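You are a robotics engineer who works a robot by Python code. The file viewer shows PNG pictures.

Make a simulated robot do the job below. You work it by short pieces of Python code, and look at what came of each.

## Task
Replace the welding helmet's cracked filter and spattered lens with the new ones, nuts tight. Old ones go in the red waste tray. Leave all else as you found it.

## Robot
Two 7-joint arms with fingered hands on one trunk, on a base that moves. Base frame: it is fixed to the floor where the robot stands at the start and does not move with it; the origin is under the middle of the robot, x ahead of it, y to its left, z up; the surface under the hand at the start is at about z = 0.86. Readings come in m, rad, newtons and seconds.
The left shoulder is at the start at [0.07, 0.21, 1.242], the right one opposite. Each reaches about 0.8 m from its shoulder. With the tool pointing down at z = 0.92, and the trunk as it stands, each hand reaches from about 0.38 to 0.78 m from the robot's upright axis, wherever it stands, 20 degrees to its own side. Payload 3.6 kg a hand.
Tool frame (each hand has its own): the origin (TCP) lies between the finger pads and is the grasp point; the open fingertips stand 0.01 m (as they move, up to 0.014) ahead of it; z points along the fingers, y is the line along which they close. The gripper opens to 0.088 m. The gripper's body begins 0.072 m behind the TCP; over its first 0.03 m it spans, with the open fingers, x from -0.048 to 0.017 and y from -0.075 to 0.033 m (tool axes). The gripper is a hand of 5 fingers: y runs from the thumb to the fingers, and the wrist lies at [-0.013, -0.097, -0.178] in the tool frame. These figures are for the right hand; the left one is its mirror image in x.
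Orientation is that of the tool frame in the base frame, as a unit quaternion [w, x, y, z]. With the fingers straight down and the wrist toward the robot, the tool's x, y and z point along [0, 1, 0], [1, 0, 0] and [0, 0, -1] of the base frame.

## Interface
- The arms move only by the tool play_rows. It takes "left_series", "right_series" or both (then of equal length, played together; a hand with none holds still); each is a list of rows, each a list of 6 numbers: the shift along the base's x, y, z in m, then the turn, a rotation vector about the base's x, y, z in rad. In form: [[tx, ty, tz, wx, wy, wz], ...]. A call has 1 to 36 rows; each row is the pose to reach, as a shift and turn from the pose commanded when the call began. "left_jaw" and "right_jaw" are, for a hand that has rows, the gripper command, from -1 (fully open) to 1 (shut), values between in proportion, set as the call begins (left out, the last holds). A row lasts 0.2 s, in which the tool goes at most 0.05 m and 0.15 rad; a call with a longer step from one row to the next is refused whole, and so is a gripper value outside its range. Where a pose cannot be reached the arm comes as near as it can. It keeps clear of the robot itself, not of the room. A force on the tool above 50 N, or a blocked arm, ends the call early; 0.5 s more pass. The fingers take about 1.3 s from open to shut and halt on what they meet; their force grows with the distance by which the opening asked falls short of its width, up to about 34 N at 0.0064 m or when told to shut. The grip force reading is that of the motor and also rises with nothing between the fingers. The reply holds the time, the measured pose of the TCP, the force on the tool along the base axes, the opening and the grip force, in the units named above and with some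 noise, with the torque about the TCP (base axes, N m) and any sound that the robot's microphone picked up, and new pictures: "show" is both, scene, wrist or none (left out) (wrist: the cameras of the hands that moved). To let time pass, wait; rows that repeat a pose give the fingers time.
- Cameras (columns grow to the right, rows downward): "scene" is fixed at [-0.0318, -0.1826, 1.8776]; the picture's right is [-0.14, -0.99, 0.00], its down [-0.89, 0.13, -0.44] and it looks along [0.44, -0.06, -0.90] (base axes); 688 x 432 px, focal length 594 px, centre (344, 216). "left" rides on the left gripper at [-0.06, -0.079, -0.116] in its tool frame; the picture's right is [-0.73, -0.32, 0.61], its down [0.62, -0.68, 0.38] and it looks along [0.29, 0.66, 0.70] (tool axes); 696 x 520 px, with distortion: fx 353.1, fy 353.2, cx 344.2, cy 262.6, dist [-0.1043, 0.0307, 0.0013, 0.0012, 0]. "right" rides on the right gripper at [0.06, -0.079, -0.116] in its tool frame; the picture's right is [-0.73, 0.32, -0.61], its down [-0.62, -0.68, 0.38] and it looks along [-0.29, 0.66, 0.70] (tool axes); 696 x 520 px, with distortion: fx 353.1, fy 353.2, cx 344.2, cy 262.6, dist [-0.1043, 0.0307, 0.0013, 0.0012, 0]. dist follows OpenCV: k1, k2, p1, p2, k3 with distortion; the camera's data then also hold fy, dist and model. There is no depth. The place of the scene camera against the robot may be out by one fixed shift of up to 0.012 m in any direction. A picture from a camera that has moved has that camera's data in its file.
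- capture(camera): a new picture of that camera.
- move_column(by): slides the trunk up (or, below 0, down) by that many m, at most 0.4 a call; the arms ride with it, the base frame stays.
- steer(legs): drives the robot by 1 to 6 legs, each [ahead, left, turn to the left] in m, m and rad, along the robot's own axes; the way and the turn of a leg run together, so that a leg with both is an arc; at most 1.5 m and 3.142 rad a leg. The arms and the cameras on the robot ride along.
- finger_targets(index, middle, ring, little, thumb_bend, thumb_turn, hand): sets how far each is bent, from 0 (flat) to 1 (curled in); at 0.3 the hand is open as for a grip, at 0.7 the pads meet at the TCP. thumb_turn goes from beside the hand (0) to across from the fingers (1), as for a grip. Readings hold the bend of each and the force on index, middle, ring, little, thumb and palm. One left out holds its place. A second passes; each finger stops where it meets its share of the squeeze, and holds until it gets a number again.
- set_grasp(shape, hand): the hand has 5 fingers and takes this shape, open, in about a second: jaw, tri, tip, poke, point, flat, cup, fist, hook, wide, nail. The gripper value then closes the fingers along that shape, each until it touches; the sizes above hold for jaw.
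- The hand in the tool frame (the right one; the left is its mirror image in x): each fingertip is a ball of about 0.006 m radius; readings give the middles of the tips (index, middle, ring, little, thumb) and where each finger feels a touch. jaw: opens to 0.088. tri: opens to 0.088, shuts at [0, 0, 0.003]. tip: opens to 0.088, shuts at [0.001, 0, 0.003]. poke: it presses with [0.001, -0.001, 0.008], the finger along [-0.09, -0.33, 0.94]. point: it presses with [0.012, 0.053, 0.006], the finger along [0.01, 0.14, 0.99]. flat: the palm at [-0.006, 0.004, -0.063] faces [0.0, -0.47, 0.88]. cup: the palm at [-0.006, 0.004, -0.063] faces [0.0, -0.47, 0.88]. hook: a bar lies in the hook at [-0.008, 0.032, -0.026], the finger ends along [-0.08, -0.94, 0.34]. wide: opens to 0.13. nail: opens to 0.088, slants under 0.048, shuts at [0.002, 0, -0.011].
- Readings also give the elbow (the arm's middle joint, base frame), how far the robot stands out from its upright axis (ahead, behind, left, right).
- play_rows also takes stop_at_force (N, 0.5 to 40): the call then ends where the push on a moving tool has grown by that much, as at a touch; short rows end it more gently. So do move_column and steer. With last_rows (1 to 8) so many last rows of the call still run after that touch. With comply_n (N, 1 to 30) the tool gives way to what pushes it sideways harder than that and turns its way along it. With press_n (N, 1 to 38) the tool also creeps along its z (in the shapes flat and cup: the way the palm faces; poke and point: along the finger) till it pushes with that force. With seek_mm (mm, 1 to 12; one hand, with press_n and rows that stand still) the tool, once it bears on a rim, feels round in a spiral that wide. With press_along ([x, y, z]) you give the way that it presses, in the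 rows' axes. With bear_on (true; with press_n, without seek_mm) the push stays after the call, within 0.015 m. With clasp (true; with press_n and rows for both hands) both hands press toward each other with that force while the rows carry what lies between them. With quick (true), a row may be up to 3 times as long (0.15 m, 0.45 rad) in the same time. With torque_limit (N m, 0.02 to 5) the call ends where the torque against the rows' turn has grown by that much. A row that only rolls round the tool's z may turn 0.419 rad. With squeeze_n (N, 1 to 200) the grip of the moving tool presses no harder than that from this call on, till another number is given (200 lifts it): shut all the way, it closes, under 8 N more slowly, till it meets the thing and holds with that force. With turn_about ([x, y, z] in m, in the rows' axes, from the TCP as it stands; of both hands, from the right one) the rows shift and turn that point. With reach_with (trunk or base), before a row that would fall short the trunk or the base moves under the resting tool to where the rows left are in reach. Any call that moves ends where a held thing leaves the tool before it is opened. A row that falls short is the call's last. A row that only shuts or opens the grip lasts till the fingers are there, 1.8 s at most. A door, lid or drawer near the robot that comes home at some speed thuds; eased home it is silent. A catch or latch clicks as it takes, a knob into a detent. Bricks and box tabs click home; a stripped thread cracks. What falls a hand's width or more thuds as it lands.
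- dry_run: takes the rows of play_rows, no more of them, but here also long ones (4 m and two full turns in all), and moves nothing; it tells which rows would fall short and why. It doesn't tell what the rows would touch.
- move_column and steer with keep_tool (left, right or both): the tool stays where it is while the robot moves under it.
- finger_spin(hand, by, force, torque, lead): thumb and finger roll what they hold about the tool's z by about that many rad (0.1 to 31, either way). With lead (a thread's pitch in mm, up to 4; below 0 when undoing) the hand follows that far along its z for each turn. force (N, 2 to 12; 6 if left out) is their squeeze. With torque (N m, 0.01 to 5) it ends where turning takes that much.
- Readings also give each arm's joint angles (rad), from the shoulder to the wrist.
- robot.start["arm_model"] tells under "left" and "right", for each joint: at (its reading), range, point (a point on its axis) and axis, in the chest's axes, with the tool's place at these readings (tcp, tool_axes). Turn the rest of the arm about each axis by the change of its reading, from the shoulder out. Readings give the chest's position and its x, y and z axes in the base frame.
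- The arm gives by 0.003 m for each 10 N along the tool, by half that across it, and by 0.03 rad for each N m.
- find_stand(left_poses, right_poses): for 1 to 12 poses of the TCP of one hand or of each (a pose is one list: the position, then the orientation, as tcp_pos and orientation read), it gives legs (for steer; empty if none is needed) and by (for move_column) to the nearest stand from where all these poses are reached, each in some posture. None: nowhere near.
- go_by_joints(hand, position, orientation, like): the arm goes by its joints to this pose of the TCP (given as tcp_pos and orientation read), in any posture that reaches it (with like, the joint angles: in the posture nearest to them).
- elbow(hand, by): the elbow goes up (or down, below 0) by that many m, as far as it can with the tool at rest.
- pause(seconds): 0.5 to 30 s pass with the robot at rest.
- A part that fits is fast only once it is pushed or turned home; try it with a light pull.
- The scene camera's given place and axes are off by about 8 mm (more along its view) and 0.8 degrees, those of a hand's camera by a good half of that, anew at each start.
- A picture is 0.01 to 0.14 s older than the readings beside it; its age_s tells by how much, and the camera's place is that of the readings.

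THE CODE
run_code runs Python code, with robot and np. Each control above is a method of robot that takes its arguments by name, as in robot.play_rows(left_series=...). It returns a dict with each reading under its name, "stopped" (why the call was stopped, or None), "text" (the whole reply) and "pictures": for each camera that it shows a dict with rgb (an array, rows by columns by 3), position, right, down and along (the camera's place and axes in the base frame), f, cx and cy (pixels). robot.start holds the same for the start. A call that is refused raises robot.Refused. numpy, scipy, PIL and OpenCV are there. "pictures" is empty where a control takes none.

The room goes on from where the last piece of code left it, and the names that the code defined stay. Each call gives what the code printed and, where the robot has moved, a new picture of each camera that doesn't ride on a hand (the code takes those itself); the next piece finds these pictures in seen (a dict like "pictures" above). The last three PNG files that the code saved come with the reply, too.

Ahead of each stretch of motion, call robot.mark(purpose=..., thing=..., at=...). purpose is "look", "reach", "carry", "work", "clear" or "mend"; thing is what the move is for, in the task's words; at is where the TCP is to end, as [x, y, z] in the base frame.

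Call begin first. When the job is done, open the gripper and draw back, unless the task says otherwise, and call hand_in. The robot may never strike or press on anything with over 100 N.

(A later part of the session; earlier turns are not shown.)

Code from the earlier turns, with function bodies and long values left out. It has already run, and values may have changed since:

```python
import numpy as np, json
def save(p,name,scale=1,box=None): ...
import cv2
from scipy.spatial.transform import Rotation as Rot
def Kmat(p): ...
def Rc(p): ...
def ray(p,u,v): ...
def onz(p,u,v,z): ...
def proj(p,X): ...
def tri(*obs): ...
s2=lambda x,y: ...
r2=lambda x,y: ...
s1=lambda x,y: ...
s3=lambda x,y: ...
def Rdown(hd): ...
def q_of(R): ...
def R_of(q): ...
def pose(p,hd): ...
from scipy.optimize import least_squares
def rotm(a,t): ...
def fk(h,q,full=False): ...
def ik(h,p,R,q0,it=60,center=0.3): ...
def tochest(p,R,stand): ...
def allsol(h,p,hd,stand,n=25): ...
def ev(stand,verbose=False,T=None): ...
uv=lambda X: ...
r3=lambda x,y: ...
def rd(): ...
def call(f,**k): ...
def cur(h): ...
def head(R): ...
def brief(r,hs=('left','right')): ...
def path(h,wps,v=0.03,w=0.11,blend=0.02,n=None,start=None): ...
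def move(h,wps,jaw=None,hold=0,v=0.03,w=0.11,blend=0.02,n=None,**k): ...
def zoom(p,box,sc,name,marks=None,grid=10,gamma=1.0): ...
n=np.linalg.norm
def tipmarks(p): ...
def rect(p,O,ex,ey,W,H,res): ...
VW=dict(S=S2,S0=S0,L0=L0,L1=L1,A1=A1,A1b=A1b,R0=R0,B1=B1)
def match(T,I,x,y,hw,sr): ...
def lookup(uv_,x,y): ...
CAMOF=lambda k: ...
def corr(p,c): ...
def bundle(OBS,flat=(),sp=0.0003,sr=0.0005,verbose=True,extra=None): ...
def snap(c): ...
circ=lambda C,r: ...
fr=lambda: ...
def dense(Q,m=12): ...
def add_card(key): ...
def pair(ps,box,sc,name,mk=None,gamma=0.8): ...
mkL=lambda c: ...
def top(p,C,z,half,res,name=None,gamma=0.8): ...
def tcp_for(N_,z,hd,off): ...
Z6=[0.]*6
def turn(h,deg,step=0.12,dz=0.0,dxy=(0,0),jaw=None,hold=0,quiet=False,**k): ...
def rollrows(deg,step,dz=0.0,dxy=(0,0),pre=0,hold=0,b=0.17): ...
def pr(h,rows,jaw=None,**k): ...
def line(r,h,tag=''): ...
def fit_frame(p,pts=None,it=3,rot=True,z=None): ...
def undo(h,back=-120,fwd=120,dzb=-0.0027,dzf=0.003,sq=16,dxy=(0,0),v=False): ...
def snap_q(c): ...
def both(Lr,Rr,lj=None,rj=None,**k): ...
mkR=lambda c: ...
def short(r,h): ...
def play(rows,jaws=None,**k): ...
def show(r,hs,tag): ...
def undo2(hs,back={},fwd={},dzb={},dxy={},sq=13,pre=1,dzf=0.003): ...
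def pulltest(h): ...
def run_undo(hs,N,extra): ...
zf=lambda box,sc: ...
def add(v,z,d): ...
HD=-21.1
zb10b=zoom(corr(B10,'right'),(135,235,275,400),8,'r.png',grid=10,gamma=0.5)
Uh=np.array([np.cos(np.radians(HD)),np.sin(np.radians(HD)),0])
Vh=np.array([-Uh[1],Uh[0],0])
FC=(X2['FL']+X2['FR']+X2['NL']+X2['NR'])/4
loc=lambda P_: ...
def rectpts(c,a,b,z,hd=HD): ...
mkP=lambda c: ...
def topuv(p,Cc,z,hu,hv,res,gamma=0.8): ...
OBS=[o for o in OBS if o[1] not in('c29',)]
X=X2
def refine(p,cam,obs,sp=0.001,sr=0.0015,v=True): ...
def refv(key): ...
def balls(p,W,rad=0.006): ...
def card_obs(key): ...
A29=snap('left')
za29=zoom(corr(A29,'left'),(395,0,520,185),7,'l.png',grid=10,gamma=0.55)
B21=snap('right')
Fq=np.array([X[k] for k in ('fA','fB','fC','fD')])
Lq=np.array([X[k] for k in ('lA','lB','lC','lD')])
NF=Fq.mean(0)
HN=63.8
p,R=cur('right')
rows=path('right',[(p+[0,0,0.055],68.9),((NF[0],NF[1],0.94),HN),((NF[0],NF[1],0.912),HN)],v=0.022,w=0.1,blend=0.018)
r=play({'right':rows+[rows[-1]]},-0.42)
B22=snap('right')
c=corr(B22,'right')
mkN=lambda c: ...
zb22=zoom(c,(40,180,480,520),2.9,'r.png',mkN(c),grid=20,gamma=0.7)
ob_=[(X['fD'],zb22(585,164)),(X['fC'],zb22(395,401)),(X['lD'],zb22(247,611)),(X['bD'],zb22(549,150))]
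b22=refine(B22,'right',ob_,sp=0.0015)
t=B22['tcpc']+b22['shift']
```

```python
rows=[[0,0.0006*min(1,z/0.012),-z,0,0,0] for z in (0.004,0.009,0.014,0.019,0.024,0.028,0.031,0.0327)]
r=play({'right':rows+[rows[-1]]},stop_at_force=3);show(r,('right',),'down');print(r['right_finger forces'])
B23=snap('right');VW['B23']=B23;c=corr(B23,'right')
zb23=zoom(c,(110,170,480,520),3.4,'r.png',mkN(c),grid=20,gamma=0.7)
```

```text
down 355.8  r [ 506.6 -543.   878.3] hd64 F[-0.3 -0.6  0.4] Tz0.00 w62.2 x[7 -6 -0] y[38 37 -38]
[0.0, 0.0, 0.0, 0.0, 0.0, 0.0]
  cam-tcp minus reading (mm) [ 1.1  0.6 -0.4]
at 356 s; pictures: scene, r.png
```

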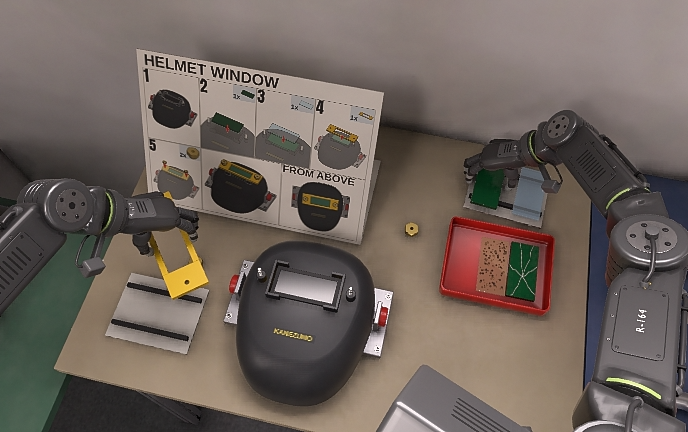

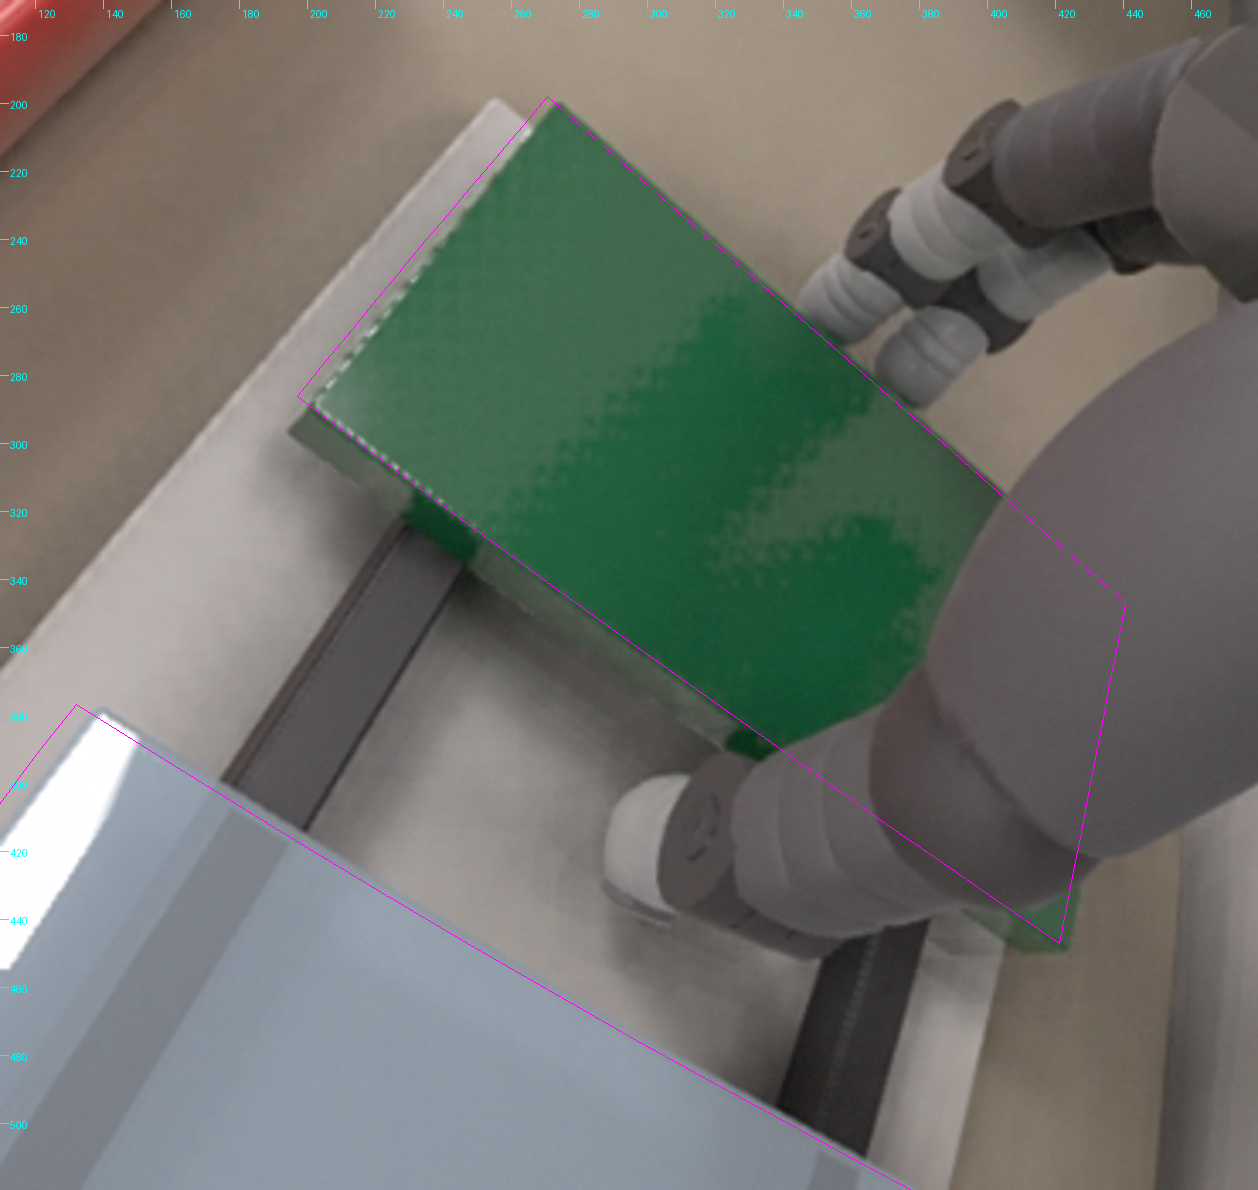

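```python
ob_=[(X['fD'],zb23(557,99)),(X['fC'],zb23(311,402)),(X['lD'],zb23(103,707)),(X['bD'],zb23(495,97)),(X['fB'],zb23(1066,952))]
b23=refine(B23,'right',ob_,sp=0.0015)
t=B23['tcpc']+b23['shift'];rel=NF-t;print('true tcp',t,'filter top centre rel',rel)
dz=float(np.clip(rel[2]-0.002,0,0.0025))
row=[0.,0.,dz,0,0,0]
if dz>0.0007: r=play({'right':[row]*2});show(r,('right',),'up')
r=play({'right':[Z6]*3},1,squeeze_n=11);show(r,('right',),'grip');print(r['right_fingertips'],r.get('right_touch'),r['right_finger forces'])
B24=snap('right');VW['B24']=B24
if 0.04<r['right_gripper_width']<0.055:
    robot.mark(purpose='carry',thing='new filter',at=[0.308,-0.168,0.978])
    r=play({'right':[[0,0,z,0,0,0] for z in (0.003,0.009,0.017,0.026,0.033)]});show(r,('right',),'lift');print(r['right_fingertips'],r.get('right_touch'),r['right_finger forces'])
B25=snap('right');VW['B25']=B25;c=corr(B25,'right')
zb25=zoom(c,(110,170,480,520),3.4,'r.png',grid=20,gamma=0.7)
```

```text
refine 5 pts, res [1.5 0.5 2.3 0.6 2.1] shift mm [-1.5  0.   0.2] rot [ 1.1 -0.3 -0.4]
true tcp [ 0.5063 -0.5424  0.8782] filter top centre rel [-0.0011  0.0001  0.0038]
up 356.3  r [ 506.9 -543.7  879.8] hd64 F[ 0.  -0.6 -0.2] Tz0.03 w62.2 x[7 -6 -0] y[38 37 -38]
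grip 358.4  r [ 507.  -543.8  879.8] hd64 F[-0.1  0.   0.1] Tz0.03 w44.9 x[7 -7 -0] y[29 29 -30]
[[0.0069, 0.029, 0.0036], [-0.007, 0.029, 0.0028], [-0.0209, -0.0062, -0.0532], [-0.0316, -0.0066, -0.0582], [-0.0001, -0.0295, 0.0018]] [[0.0073, 0.0253, 0.0036], [-0.0071, 0.0254, 0.0028], None, None, [0.0002, -0.0259, 0.0023]] [5.2, 5.0, 0.1, 0.0, 10.2, 0.0]
  cam-tcp minus reading (mm) [-0.3  1.4  0.2]
lift 360.0  r [ 506.3 -545.3  914.1] hd64 F[-0.1 -0.7 -0.2] Tz-0.03 w44.9 x[7 -7 -0] y[29 29 -30]
[[0.0069, 0.029, 0.0036], [-0.007, 0.029, 0.0028], [-0.0211, -0.0049, -0.0537], [-0.0311, -0.0049, -0.0596], [-0.0001, -0.0295, 0.0018]] [[0.0074, 0.0252, 0.0028], [-0.0065, 0.0246, 0.0034], None, None, [0.0007, -0.0264, 0.002]] [5.2, 5.1, 0.0, 0.1, 10.3, 0.1]
  cam-tcp minus reading (mm) [-1.1  1.2 -1.2]
at 360 s; pictures: scene, r.png
```

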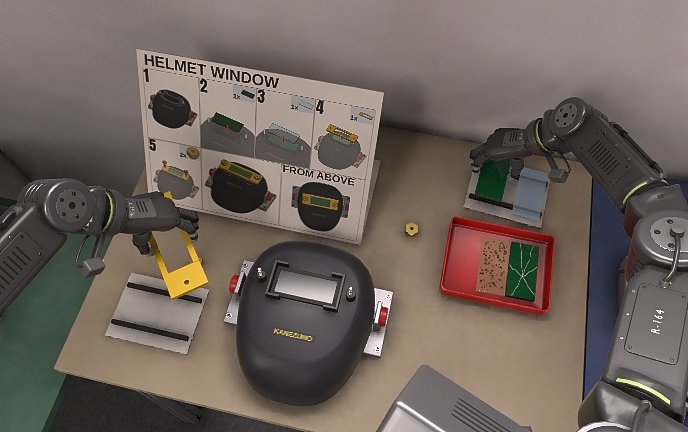

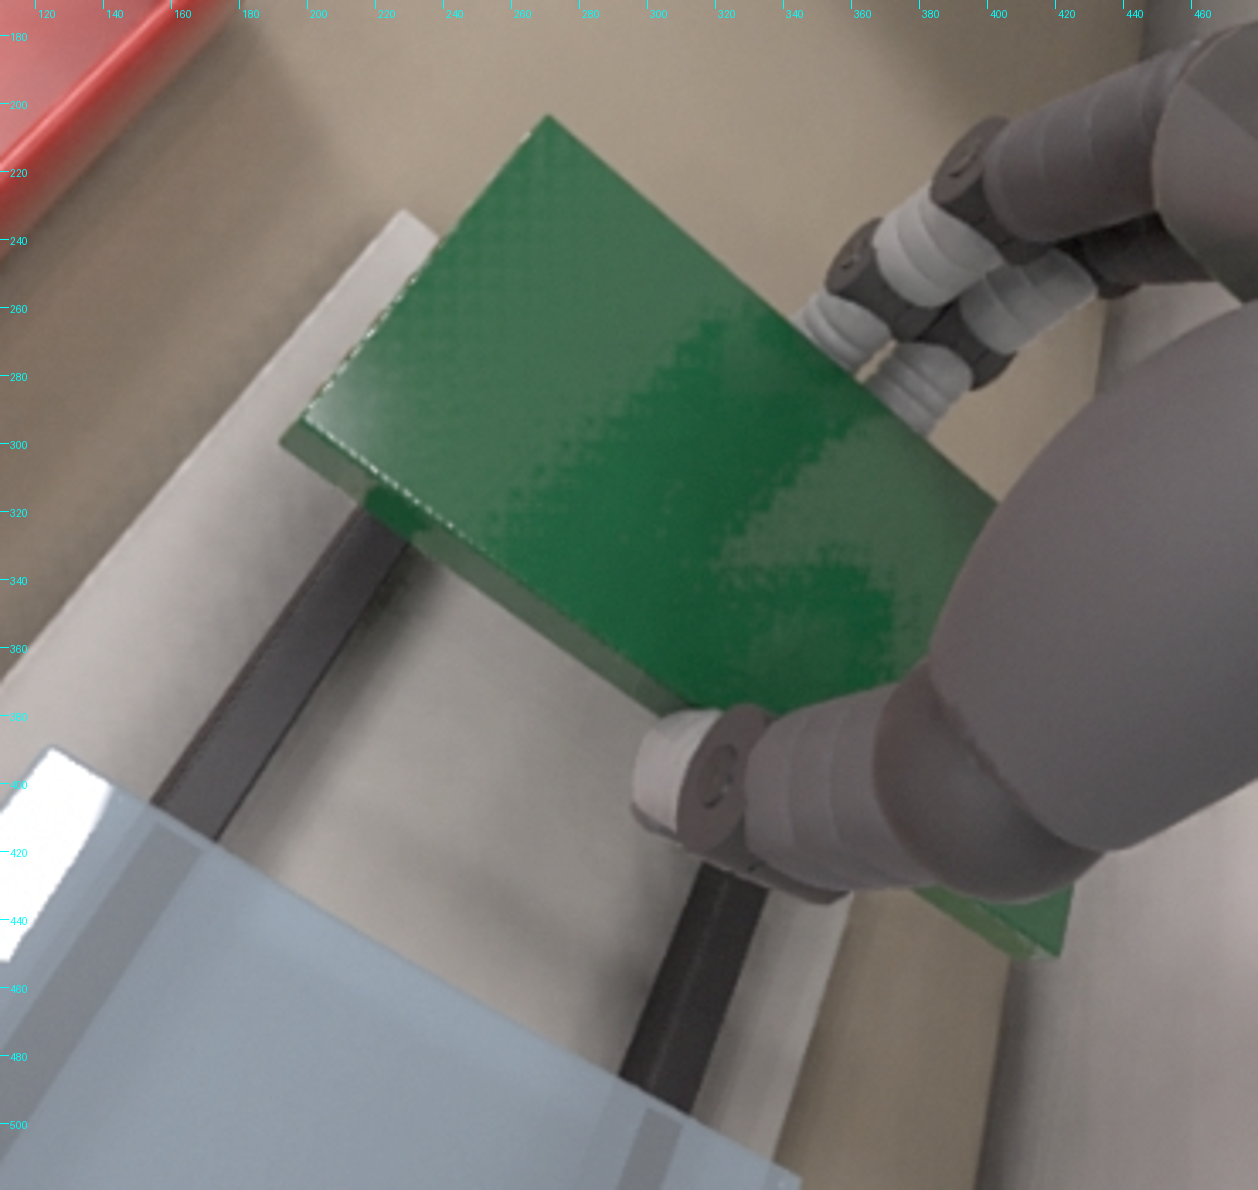

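```python
p,R=cur('right')
rows=path('right',[(p+[-0.01,0.0,0.09],HN),((FC[0]+0.02,FC[1]-0.04,1.055),HD+8),((FC[0],FC[1],1.045),HD),((FC[0],FC[1],0.994),HD)],v=0.028,w=0.1,blend=0.018)
print(len(rows),robot.dry_run(right_series=rows)['text'])
r=play({'right':rows+[rows[-1]]*2});show(r,('right',),'go');print(r['right_joint angles'],r['right_fingertips'])
B26=snap('right');VW['B26']=B26;A30=snap('left');VW['A30']=A30
b26=refine(B26,'right',card_obs('B26'));a30=refine(A30,'left',card_obs('A30'))
zb26=zoom(b26,(140,160,480,490),3.7,'r.png',grid=20,gamma=0.6)
za30=zoom(a30,(385,0,520,160),8,'l.png',grid=10,gamma=0.55)
```

```text
26 every row is in reach
right fingertips at the last pose, as now bent (base frame): [[0.336, -0.17, 0.992], [0.331, -0.183, 0.992], [0.294, -0.184, 1.049], [0.29, -0.194, 1.054], [0.278, -0.156, 0.992]]
go 366.5  r [ 305.8 -168.4  994. ] hd-21 F[ 0.  -0.  -0.8] Tz-0.01 w44.7 x[7 -7 -0] y[29 29 -30]
[1.936, -0.082, -2.089, 1.916, 1.264, -1.398, 2.416] [[0.0069, 0.029, 0.0036], [-0.007, 0.029, 0.0028], [-0.0211, -0.0049, -0.0537], [-0.0311, -0.0049, -0.0596], [-0.0001, -0.0295, 0.0018]]
  cam-tcp minus reading (mm) [1.2 2.7 1.1]
  cam-tcp minus reading (mm) [ 0.7  1.1 -0. ]
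B26 ['c10', 'c12', 'c13', 'c14', 'c17', 'c18', 'c21', 'c22', 'c23', 'c28', 'c7']
  refine 11 pts, res [0.8 0.5 0.2 0.3 0.4 0.2 0.2 0.3 0.1 0.5 0.2] shift mm [ 1.2 -1.1 -0.1] rot [ 0.3 -0.5  2.2]
A30 ['c10', 'c12', 'c13', 'c15', 'c22', 'c23', 'c26', 'c28', 'c4', 'c7']
  refine 10 pts, res [0.1 0.  0.5 0.2 0.2 0.1 0.1 0.1 0.1 0.2] shift mm [ 0.4 -0.2 -0.9] rot [-0.5  0.7 -0.5]
at 367 s; pictures: scene, r.png, l.png
```

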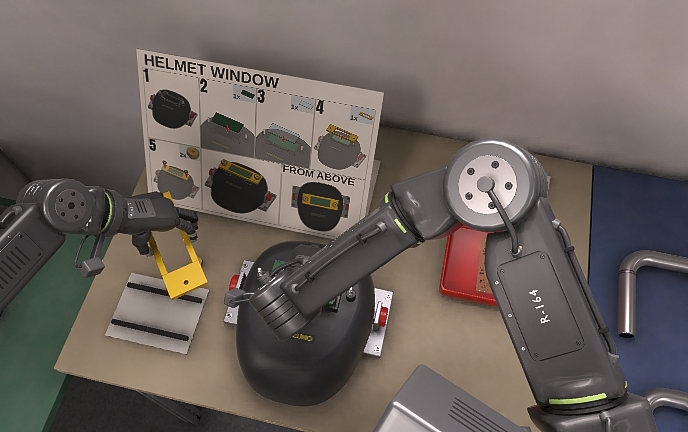

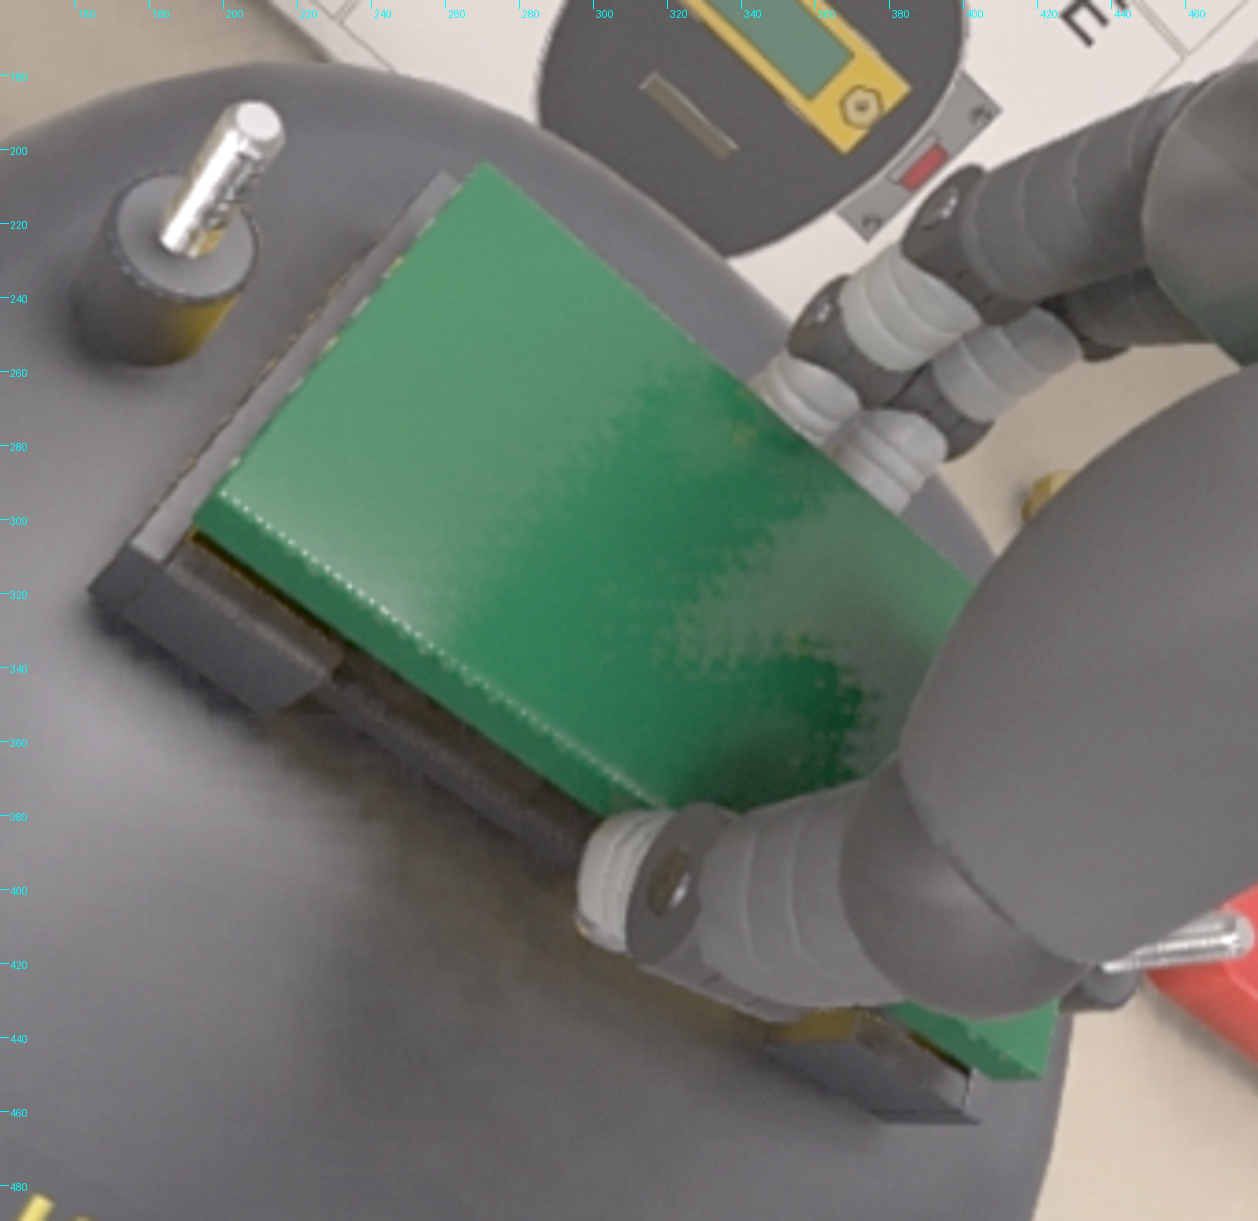

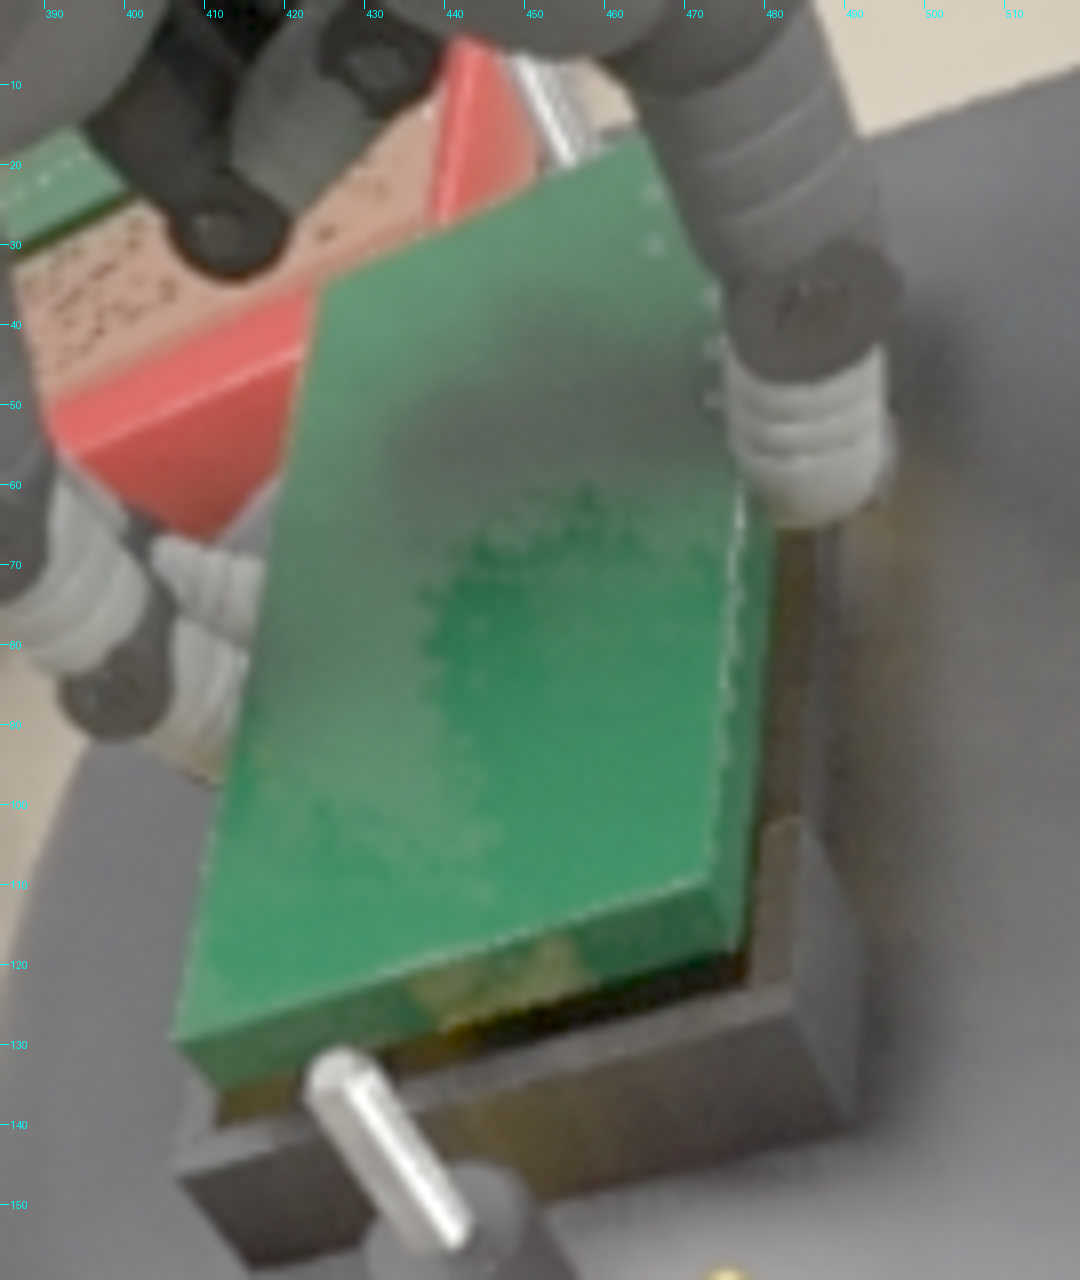

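```python
def cobs(key): return [(X[o[1]],o[2:4]) for o in OBS if o[0]==key and o[1][0]=='c']
PC=np.array([FC[0],FC[1],0])+0.0001*Uh-0.0002*Vh   # pocket centre
def corner(nm,dims):
    a,b,t=dims;return np.array([(1 if nm[0]=='F' else -1)*a/2,(1 if nm[1]=='L' else -1)*b/2,-t if nm[2:]=='b' else 0])
RH=np.array([Uh,Vh,[0,0,1.]]).T
def fitplate(obs,dims,z0,free=True,prior=None,centre=None):
    centre=PC if centre is None else centre
    def pts(x,nm): return centre+RH@(x[:3]+Rot.from_rotvec(x[3:6]).apply(corner(nm,np.array(dims)+x[6:])))
    def f(x):
        e=[(proj(p,pts(x,nm))[0]-q)/0.4 for p,nm,q in obs]
        e+=[x[6:]/(0.001 if free else 1e-5),x[3:5]/0.05]
        if prior is not None:e.append(prior(x))
        return np.concatenate(e)
    s=least_squares(f,np.r_[0,0,z0,np.zeros(6)],x_scale=0.001,loss='soft_l1',f_scale=2);x=s.x
    sd=np.sqrt(np.diag(np.linalg.inv(s.jac.T@s.jac)))
    print('plate u,v,ztop mm',(x[:3]*1000).round(2),'sd',(sd[:3]*1000).round(2),'rot u,v,z deg',np.degrees(x[3:6]).round(2),'sd',np.degrees(sd[3:6]).round(2),'dims',((np.array(dims)+x[6:])*1000).round(1))
    print('   res',[round(float(n(proj(p,pts(x,nm))[0]-q)),1) for p,nm,q in obs])
    return x
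pk=lambda z,d:[(X[k],z(*q)) for k,q in d.items()]
b26=refine(B26,'right',cobs('B26')+pk(zb26,dict(pFL=(444,169),pNL=(127,543),gNL=(88,590),sL=(257,124),pNR=(978,1122)))*3)
a30=refine(A30,'left',cobs('A30')+pk(za30,dict(pFL=(173,1177),pNL=(792,1008),gNL=(855,1128),sL=(342,1074),eNL=(800,815)))*3)
po=lambda p,z,d:[(p,k,np.array(z(*q))) for k,q in d.items()]
obs=po(b26,zb26,dict(FL=(487,160),NL=(217,489),NLb=(190,524),NR=(1041,1078),NRb=(991,1080)))+po(a30,za30,dict(FL=(172,1040),NL=(706,875),NLb=(735,950),FLb=(214,1093),FR=(320,282)))
xf=fitplate(obs,(0.051,0.108,0.007),0.996)
print('tcp',loc(B26['tcpc']+b26['shift']))
# inner corners of the pocket
b10=refv('B10');a29=refine(A29,'left',card_obs('A29')+pk(za29,dict(pFL=(86,1037),pNL=(622,897),pNR=(682,136),eNR=(671,262),eFR=(196,450),gNL=(675,1000),sL=(227,952)))*3)
print([loc(onz(b10,*zb10b(*q),0.9822)) for q in [(741,190),(226,838)]],[loc(onz(a29,*za29(*q),0.9822)) for q in [(236,346),(644,170),(118,1000),(594,868)]])
```

```text
refine 26 pts, res [1.  0.7 0.4 0.4 0.6 0.6 0.2 0.4 0.2 0.6 0.5 1.1 1.  0.4 0.7 0.2 1.1 1.  0.4 0.7 0.2 1.1 1.  0.4 0.7 0.2] shift mm [ 0.4 -1.3  0.1] rot [ 1.4 -0.8  0.2]
  refine 25 pts, res [0.2 0.  0.6 0.2 0.2 0.1 0.1 0.1 0.1 0.3 0.6 0.2 0.6 0.9 1.  0.6 0.2 0.6 0.9 1.  0.6 0.2 0.6 0.9 1. ] shift mm [ 0.7 -0.2 -0.8] rot [-0.2  1.   0. ]
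plate u,v,ztop mm [ -1.98   1.39 996.42] sd [0.16 0.33 0.32] rot u,v,z deg [-0.15  0.3  -0.3 ] sd [0.32 0.38 0.16] dims [ 50.7 108.4   8.1]
   res [0.2, 0.4, 1.1, 0.3, 0.5, 0.0, 0.4, 0.9, 0.2, 0.4]
tcp [ -0.9   0.8 995.2]
  refine 21 pts, res [0.4 0.4 0.2 0.3 0.2 0.2 0.3 0.  1.9 0.  0.3 0.4 0.2 0.4 0.  0.1 0.1 0.2 0.5 0.1 0.3] shift mm [ 0.9 -0.7 -0.2] rot [ 1.4  0.2 -1. ]
A29 ['c10', 'c12', 'c13', 'c15', 'c22', 'c23', 'c26', 'c28', 'c4', 'c7']
  refine 31 pts, res [0.9 0.3 0.5 0.3 0.3 0.1 0.3 0.5 0.6 0.8 0.1 0.6 0.3 0.2 0.1 0.1 0.3 0.1 0.6 0.3 0.2 0.1 0.1 0.3 0.1 0.6 0.3 0.2 0.1 0.1 0.3] shift mm [-0.4  0.6  0.2] rot [ 0.6  0.9 -0.7]
[array([ 26.9,  54.4, 982.2]), array([-26.6,  54.6, 982.2])] [array([ 26.7, -54.8, 982.2]), array([-25.9, -55.1, 982.2]), array([ 27. ,  53.9, 982.2]), array([-26.3,  53.6, 982.2])]
at 367 s; pictures: none, as the robot has not moved
```

```python
PC=np.array([FC[0],FC[1],0])+0.00025*Uh-0.0003*Vh
def nudge(h,du,dv,dz,dyaw=0,tilt=(0,0),steps=3,hold=2,**k):
    d=(du*Uh+dv*Vh+np.array([0,0,dz]))/1000;w=np.radians(tilt[0]*Uh+tilt[1]*Vh+np.array([0,0,dyaw]))
    rows=[[float(x) for x in np.r_[d,w]*(i+1)/steps] for i in range(steps)]
    r=play({h:rows+[rows[-1]]*hold},**k);show(r,(h,),'nudge');return r
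r=nudge('right',2.1,-1.5,-4.0,0.3)
B27=snap('right');VW['B27']=B27;A31=snap('left');VW['A31']=A31
def track(pold,pnew,uv,hw=7,sr=12):
    g=lambda p:cv2.GaussianBlur(np.asarray(p['rgb']).astype(np.float32),(0,0),0.7)
    T=cv2.getRectSubPix(g(pold),(2*hw+1,2*hw+1),(float(uv[0]),float(uv[1])))
    x,y=int(round(uv[0])),int(round(uv[1]))
    I=cv2.copyMakeBorder(g(pnew),40,40,40,40,cv2.BORDER_REPLICATE)
    m=match(T,I,x+40,y+40,hw,sr)
    return (m[0]-40,m[1]-40,m[2]) if m else None
b27=refine(B27,'right',card_obs('B27'));a31=refine(A31,'left',card_obs('A31'))
zb27=zoom(b27,(140,160,480,490),3.7,'r.png',grid=20,gamma=0.6)
za31=zoom(a31,(385,0,520,160),8,'l.png',grid=10,gamma=0.55)
```

```text
nudge 367.6  r [ 308.6 -169.4  990.8] hd-21 F[ 0.2  0.  -0.4] Tz0.02 w44.7 x[7 -7 -0] y[29 29 -30]
  cam-tcp minus reading (mm) [ 0.5  0.9 -0.4]
  cam-tcp minus reading (mm) [ 0.7  1.  -0. ]
B27 ['c10', 'c12', 'c13', 'c14', 'c17', 'c18', 'c21', 'c22', 'c23', 'c28', 'c7']
  refine 11 pts, res [0.6 0.5 0.7 0.3 0.6 0.4 0.6 0.3 0.3 0.4 0.9] shift mm [ 0.8 -1.  -0.1] rot [-0.1 -0.2  1.4]
A31 ['c10', 'c12', 'c13', 'c15', 'c22', 'c23', 'c26', 'c28', 'c4', 'c7']
  refine 10 pts, res [0.1 0.4 0.5 0.3 0.2 0.2 0.1 0.1 0.  0.1] shift mm [ 0.4 -0.2 -0.9] rot [-0.5  0.4 -0.4]
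at 368 s; pictures: scene, r.png, l.png
```

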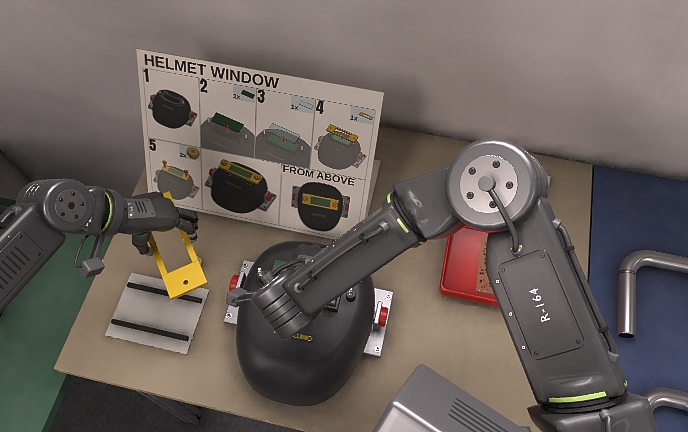

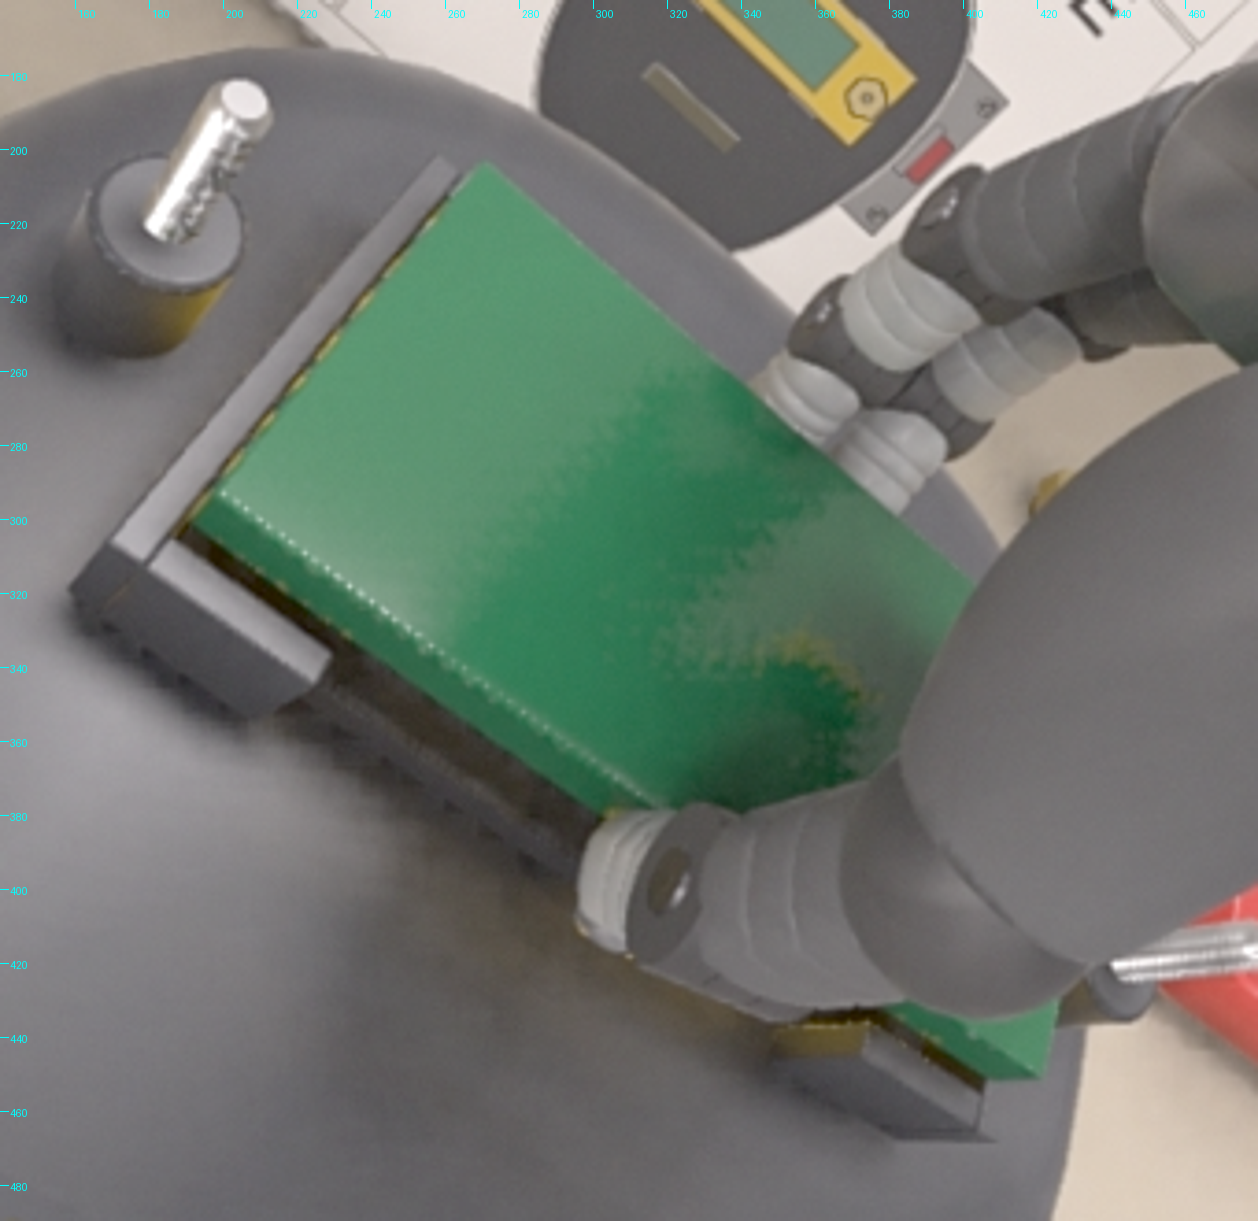

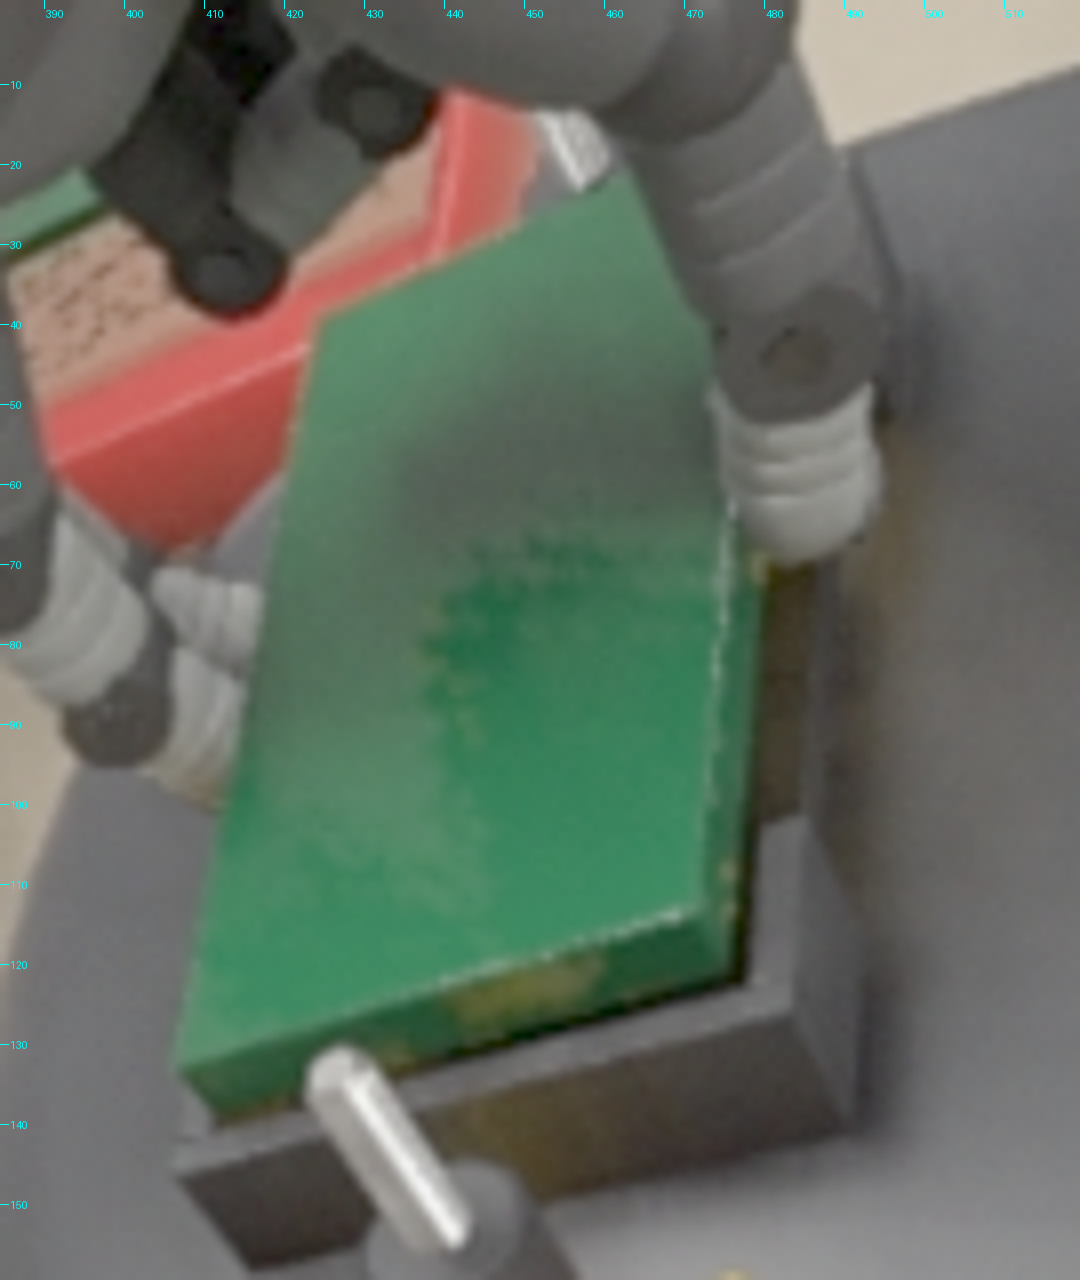

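```python
b27=refine(B27,'right',cobs('B27')+pk(zb27,dict(pFL=(441,154),pNL=(109,541),gNL=(68,590),sL=(244,103),pNR=(997,1140),eNL=(318,684)))*3)
a31=refine(A31,'left',cobs('A31')+pk(za31,dict(pFL=(173,1175),pNL=(791,1006),gNL=(855,1127),sL=(342,1072),eNL=(803,815)))*3)
obs=po(b27,zb27,dict(FL=(487,160),NL=(217,489),NLb=(190,524),NR=(1041,1078),NRb=(991,1080)))+po(a31,za31,dict(FL=(174,1071),NL=(698,903),NLb=(728,975),FLb=(215,1122),FR=(320,322)))
xf=fitplate(obs,(0.0508,0.108,0.008),0.992)
print('tcp',loc(B27['tcpc']+b27['shift']))
```

```text
refine 29 pts, res [0.4 0.7 0.6 0.4 0.7 0.6 0.4 0.3 0.1 0.1 1.2 1.  1.1 0.7 1.1 0.2 1.7 1.  1.1 0.7 1.1 0.2 1.7 1.  1.1 0.7 1.1 0.2 1.7] shift mm [ 0.2 -0.6 -0.3] rot [0.5 0.6 2.2]
  refine 25 pts, res [0.1 0.4 0.5 0.3 0.2 0.2 0.1 0.1 0.1 0.2 0.5 0.3 0.6 0.9 0.6 0.5 0.3 0.6 0.9 0.6 0.5 0.3 0.6 0.9 0.6] shift mm [ 0.7 -0.1 -0.8] rot [-0.1  0.9  0. ]
plate u,v,ztop mm [  0.49   0.35 991.72] sd [0.16 0.32 0.32] rot u,v,z deg [-0.04  0.98 -0.25] sd [0.33 0.37 0.16] dims [ 51.  108.    8.1]
   res [0.3, 0.5, 0.8, 0.4, 0.5, 0.3, 0.7, 0.5, 0.1, 0.5]
tcp [  1.6  -0.4 990.1]
at 368 s; pictures: none, as the robot has not moved
```

```python
d=(-0.35*Uh-0.2*Vh)/1000
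rows=[[float(d[0]*min(1,z/0.001)),float(d[1]*min(1,z/0.001)),-z,0,0,float(np.radians(0.2))] for z in (0.001,0.0025,0.004,0.006,0.008,0.0095,0.011,0.012,0.013,0.014,0.015)]
r=play({'right':rows},stop_at_force=3.0);show(r,('right',),'down');print(r['right_finger forces'],r['right_wrist_torque'])
B28=snap('right');VW['B28']=B28;A32=snap('left');VW['A32']=A32
b28=refine(B28,'right',card_obs('B28'));a32=refine(A32,'left',card_obs('A32'));print('tcp',loc(B28['tcpc']+b28['shift']))
zb28=zoom(b28,(140,150,480,490),3.4,'r.png',grid=20,gamma=0.6)
za32=zoom(a32,(385,0,520,160),7,'l.png',grid=10,gamma=0.55)
```

```text
down 370.6 stopped in row 11 (right hand): the force on the tool changed by as much as was asked; the commanded pose now lies on the row's line, as far along as the tool got r [ 308.1 -168.8  977.4] hd-21 F[ 0.6 -0.7  0.1] Tz0.01 w45.0 x[9 -7 -0] y[28 28 -30]
[5.9, 5.4, 0.0, 0.0, 10.0, 0.0] [-0.03, -0.02, 0.01]
  cam-tcp minus reading (mm) [-1.4  1.4 -0.5]
  cam-tcp minus reading (mm) [ 0.6  1.2 -0.1]
B28 ['c10', 'c12', 'c13', 'c14', 'c17', 'c18', 'c21', 'c22', 'c23', 'c28', 'c7']
  refine 11 pts, res [1.6 0.4 0.8 0.5 0.3 0.2 0.5 0.7 0.1 0.3 0.9] shift mm [ 2.4 -1.6  0.2] rot [ 0.4 -0.1  1.7]
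A32 ['c10', 'c12', 'c13', 'c15', 'c22', 'c23', 'c26', 'c28', 'c4', 'c7']
  refine 10 pts, res [0.1 0.5 0.7 0.2 0.2 0.1 0.1 0.1 0.  0.1] shift mm [ 0.5 -0.2 -0.9] rot [-0.5  0.5 -0.5]
tcp [  1.3  -0.4 977.1]
at 371 s; pictures: scene, r.png, l.png
```

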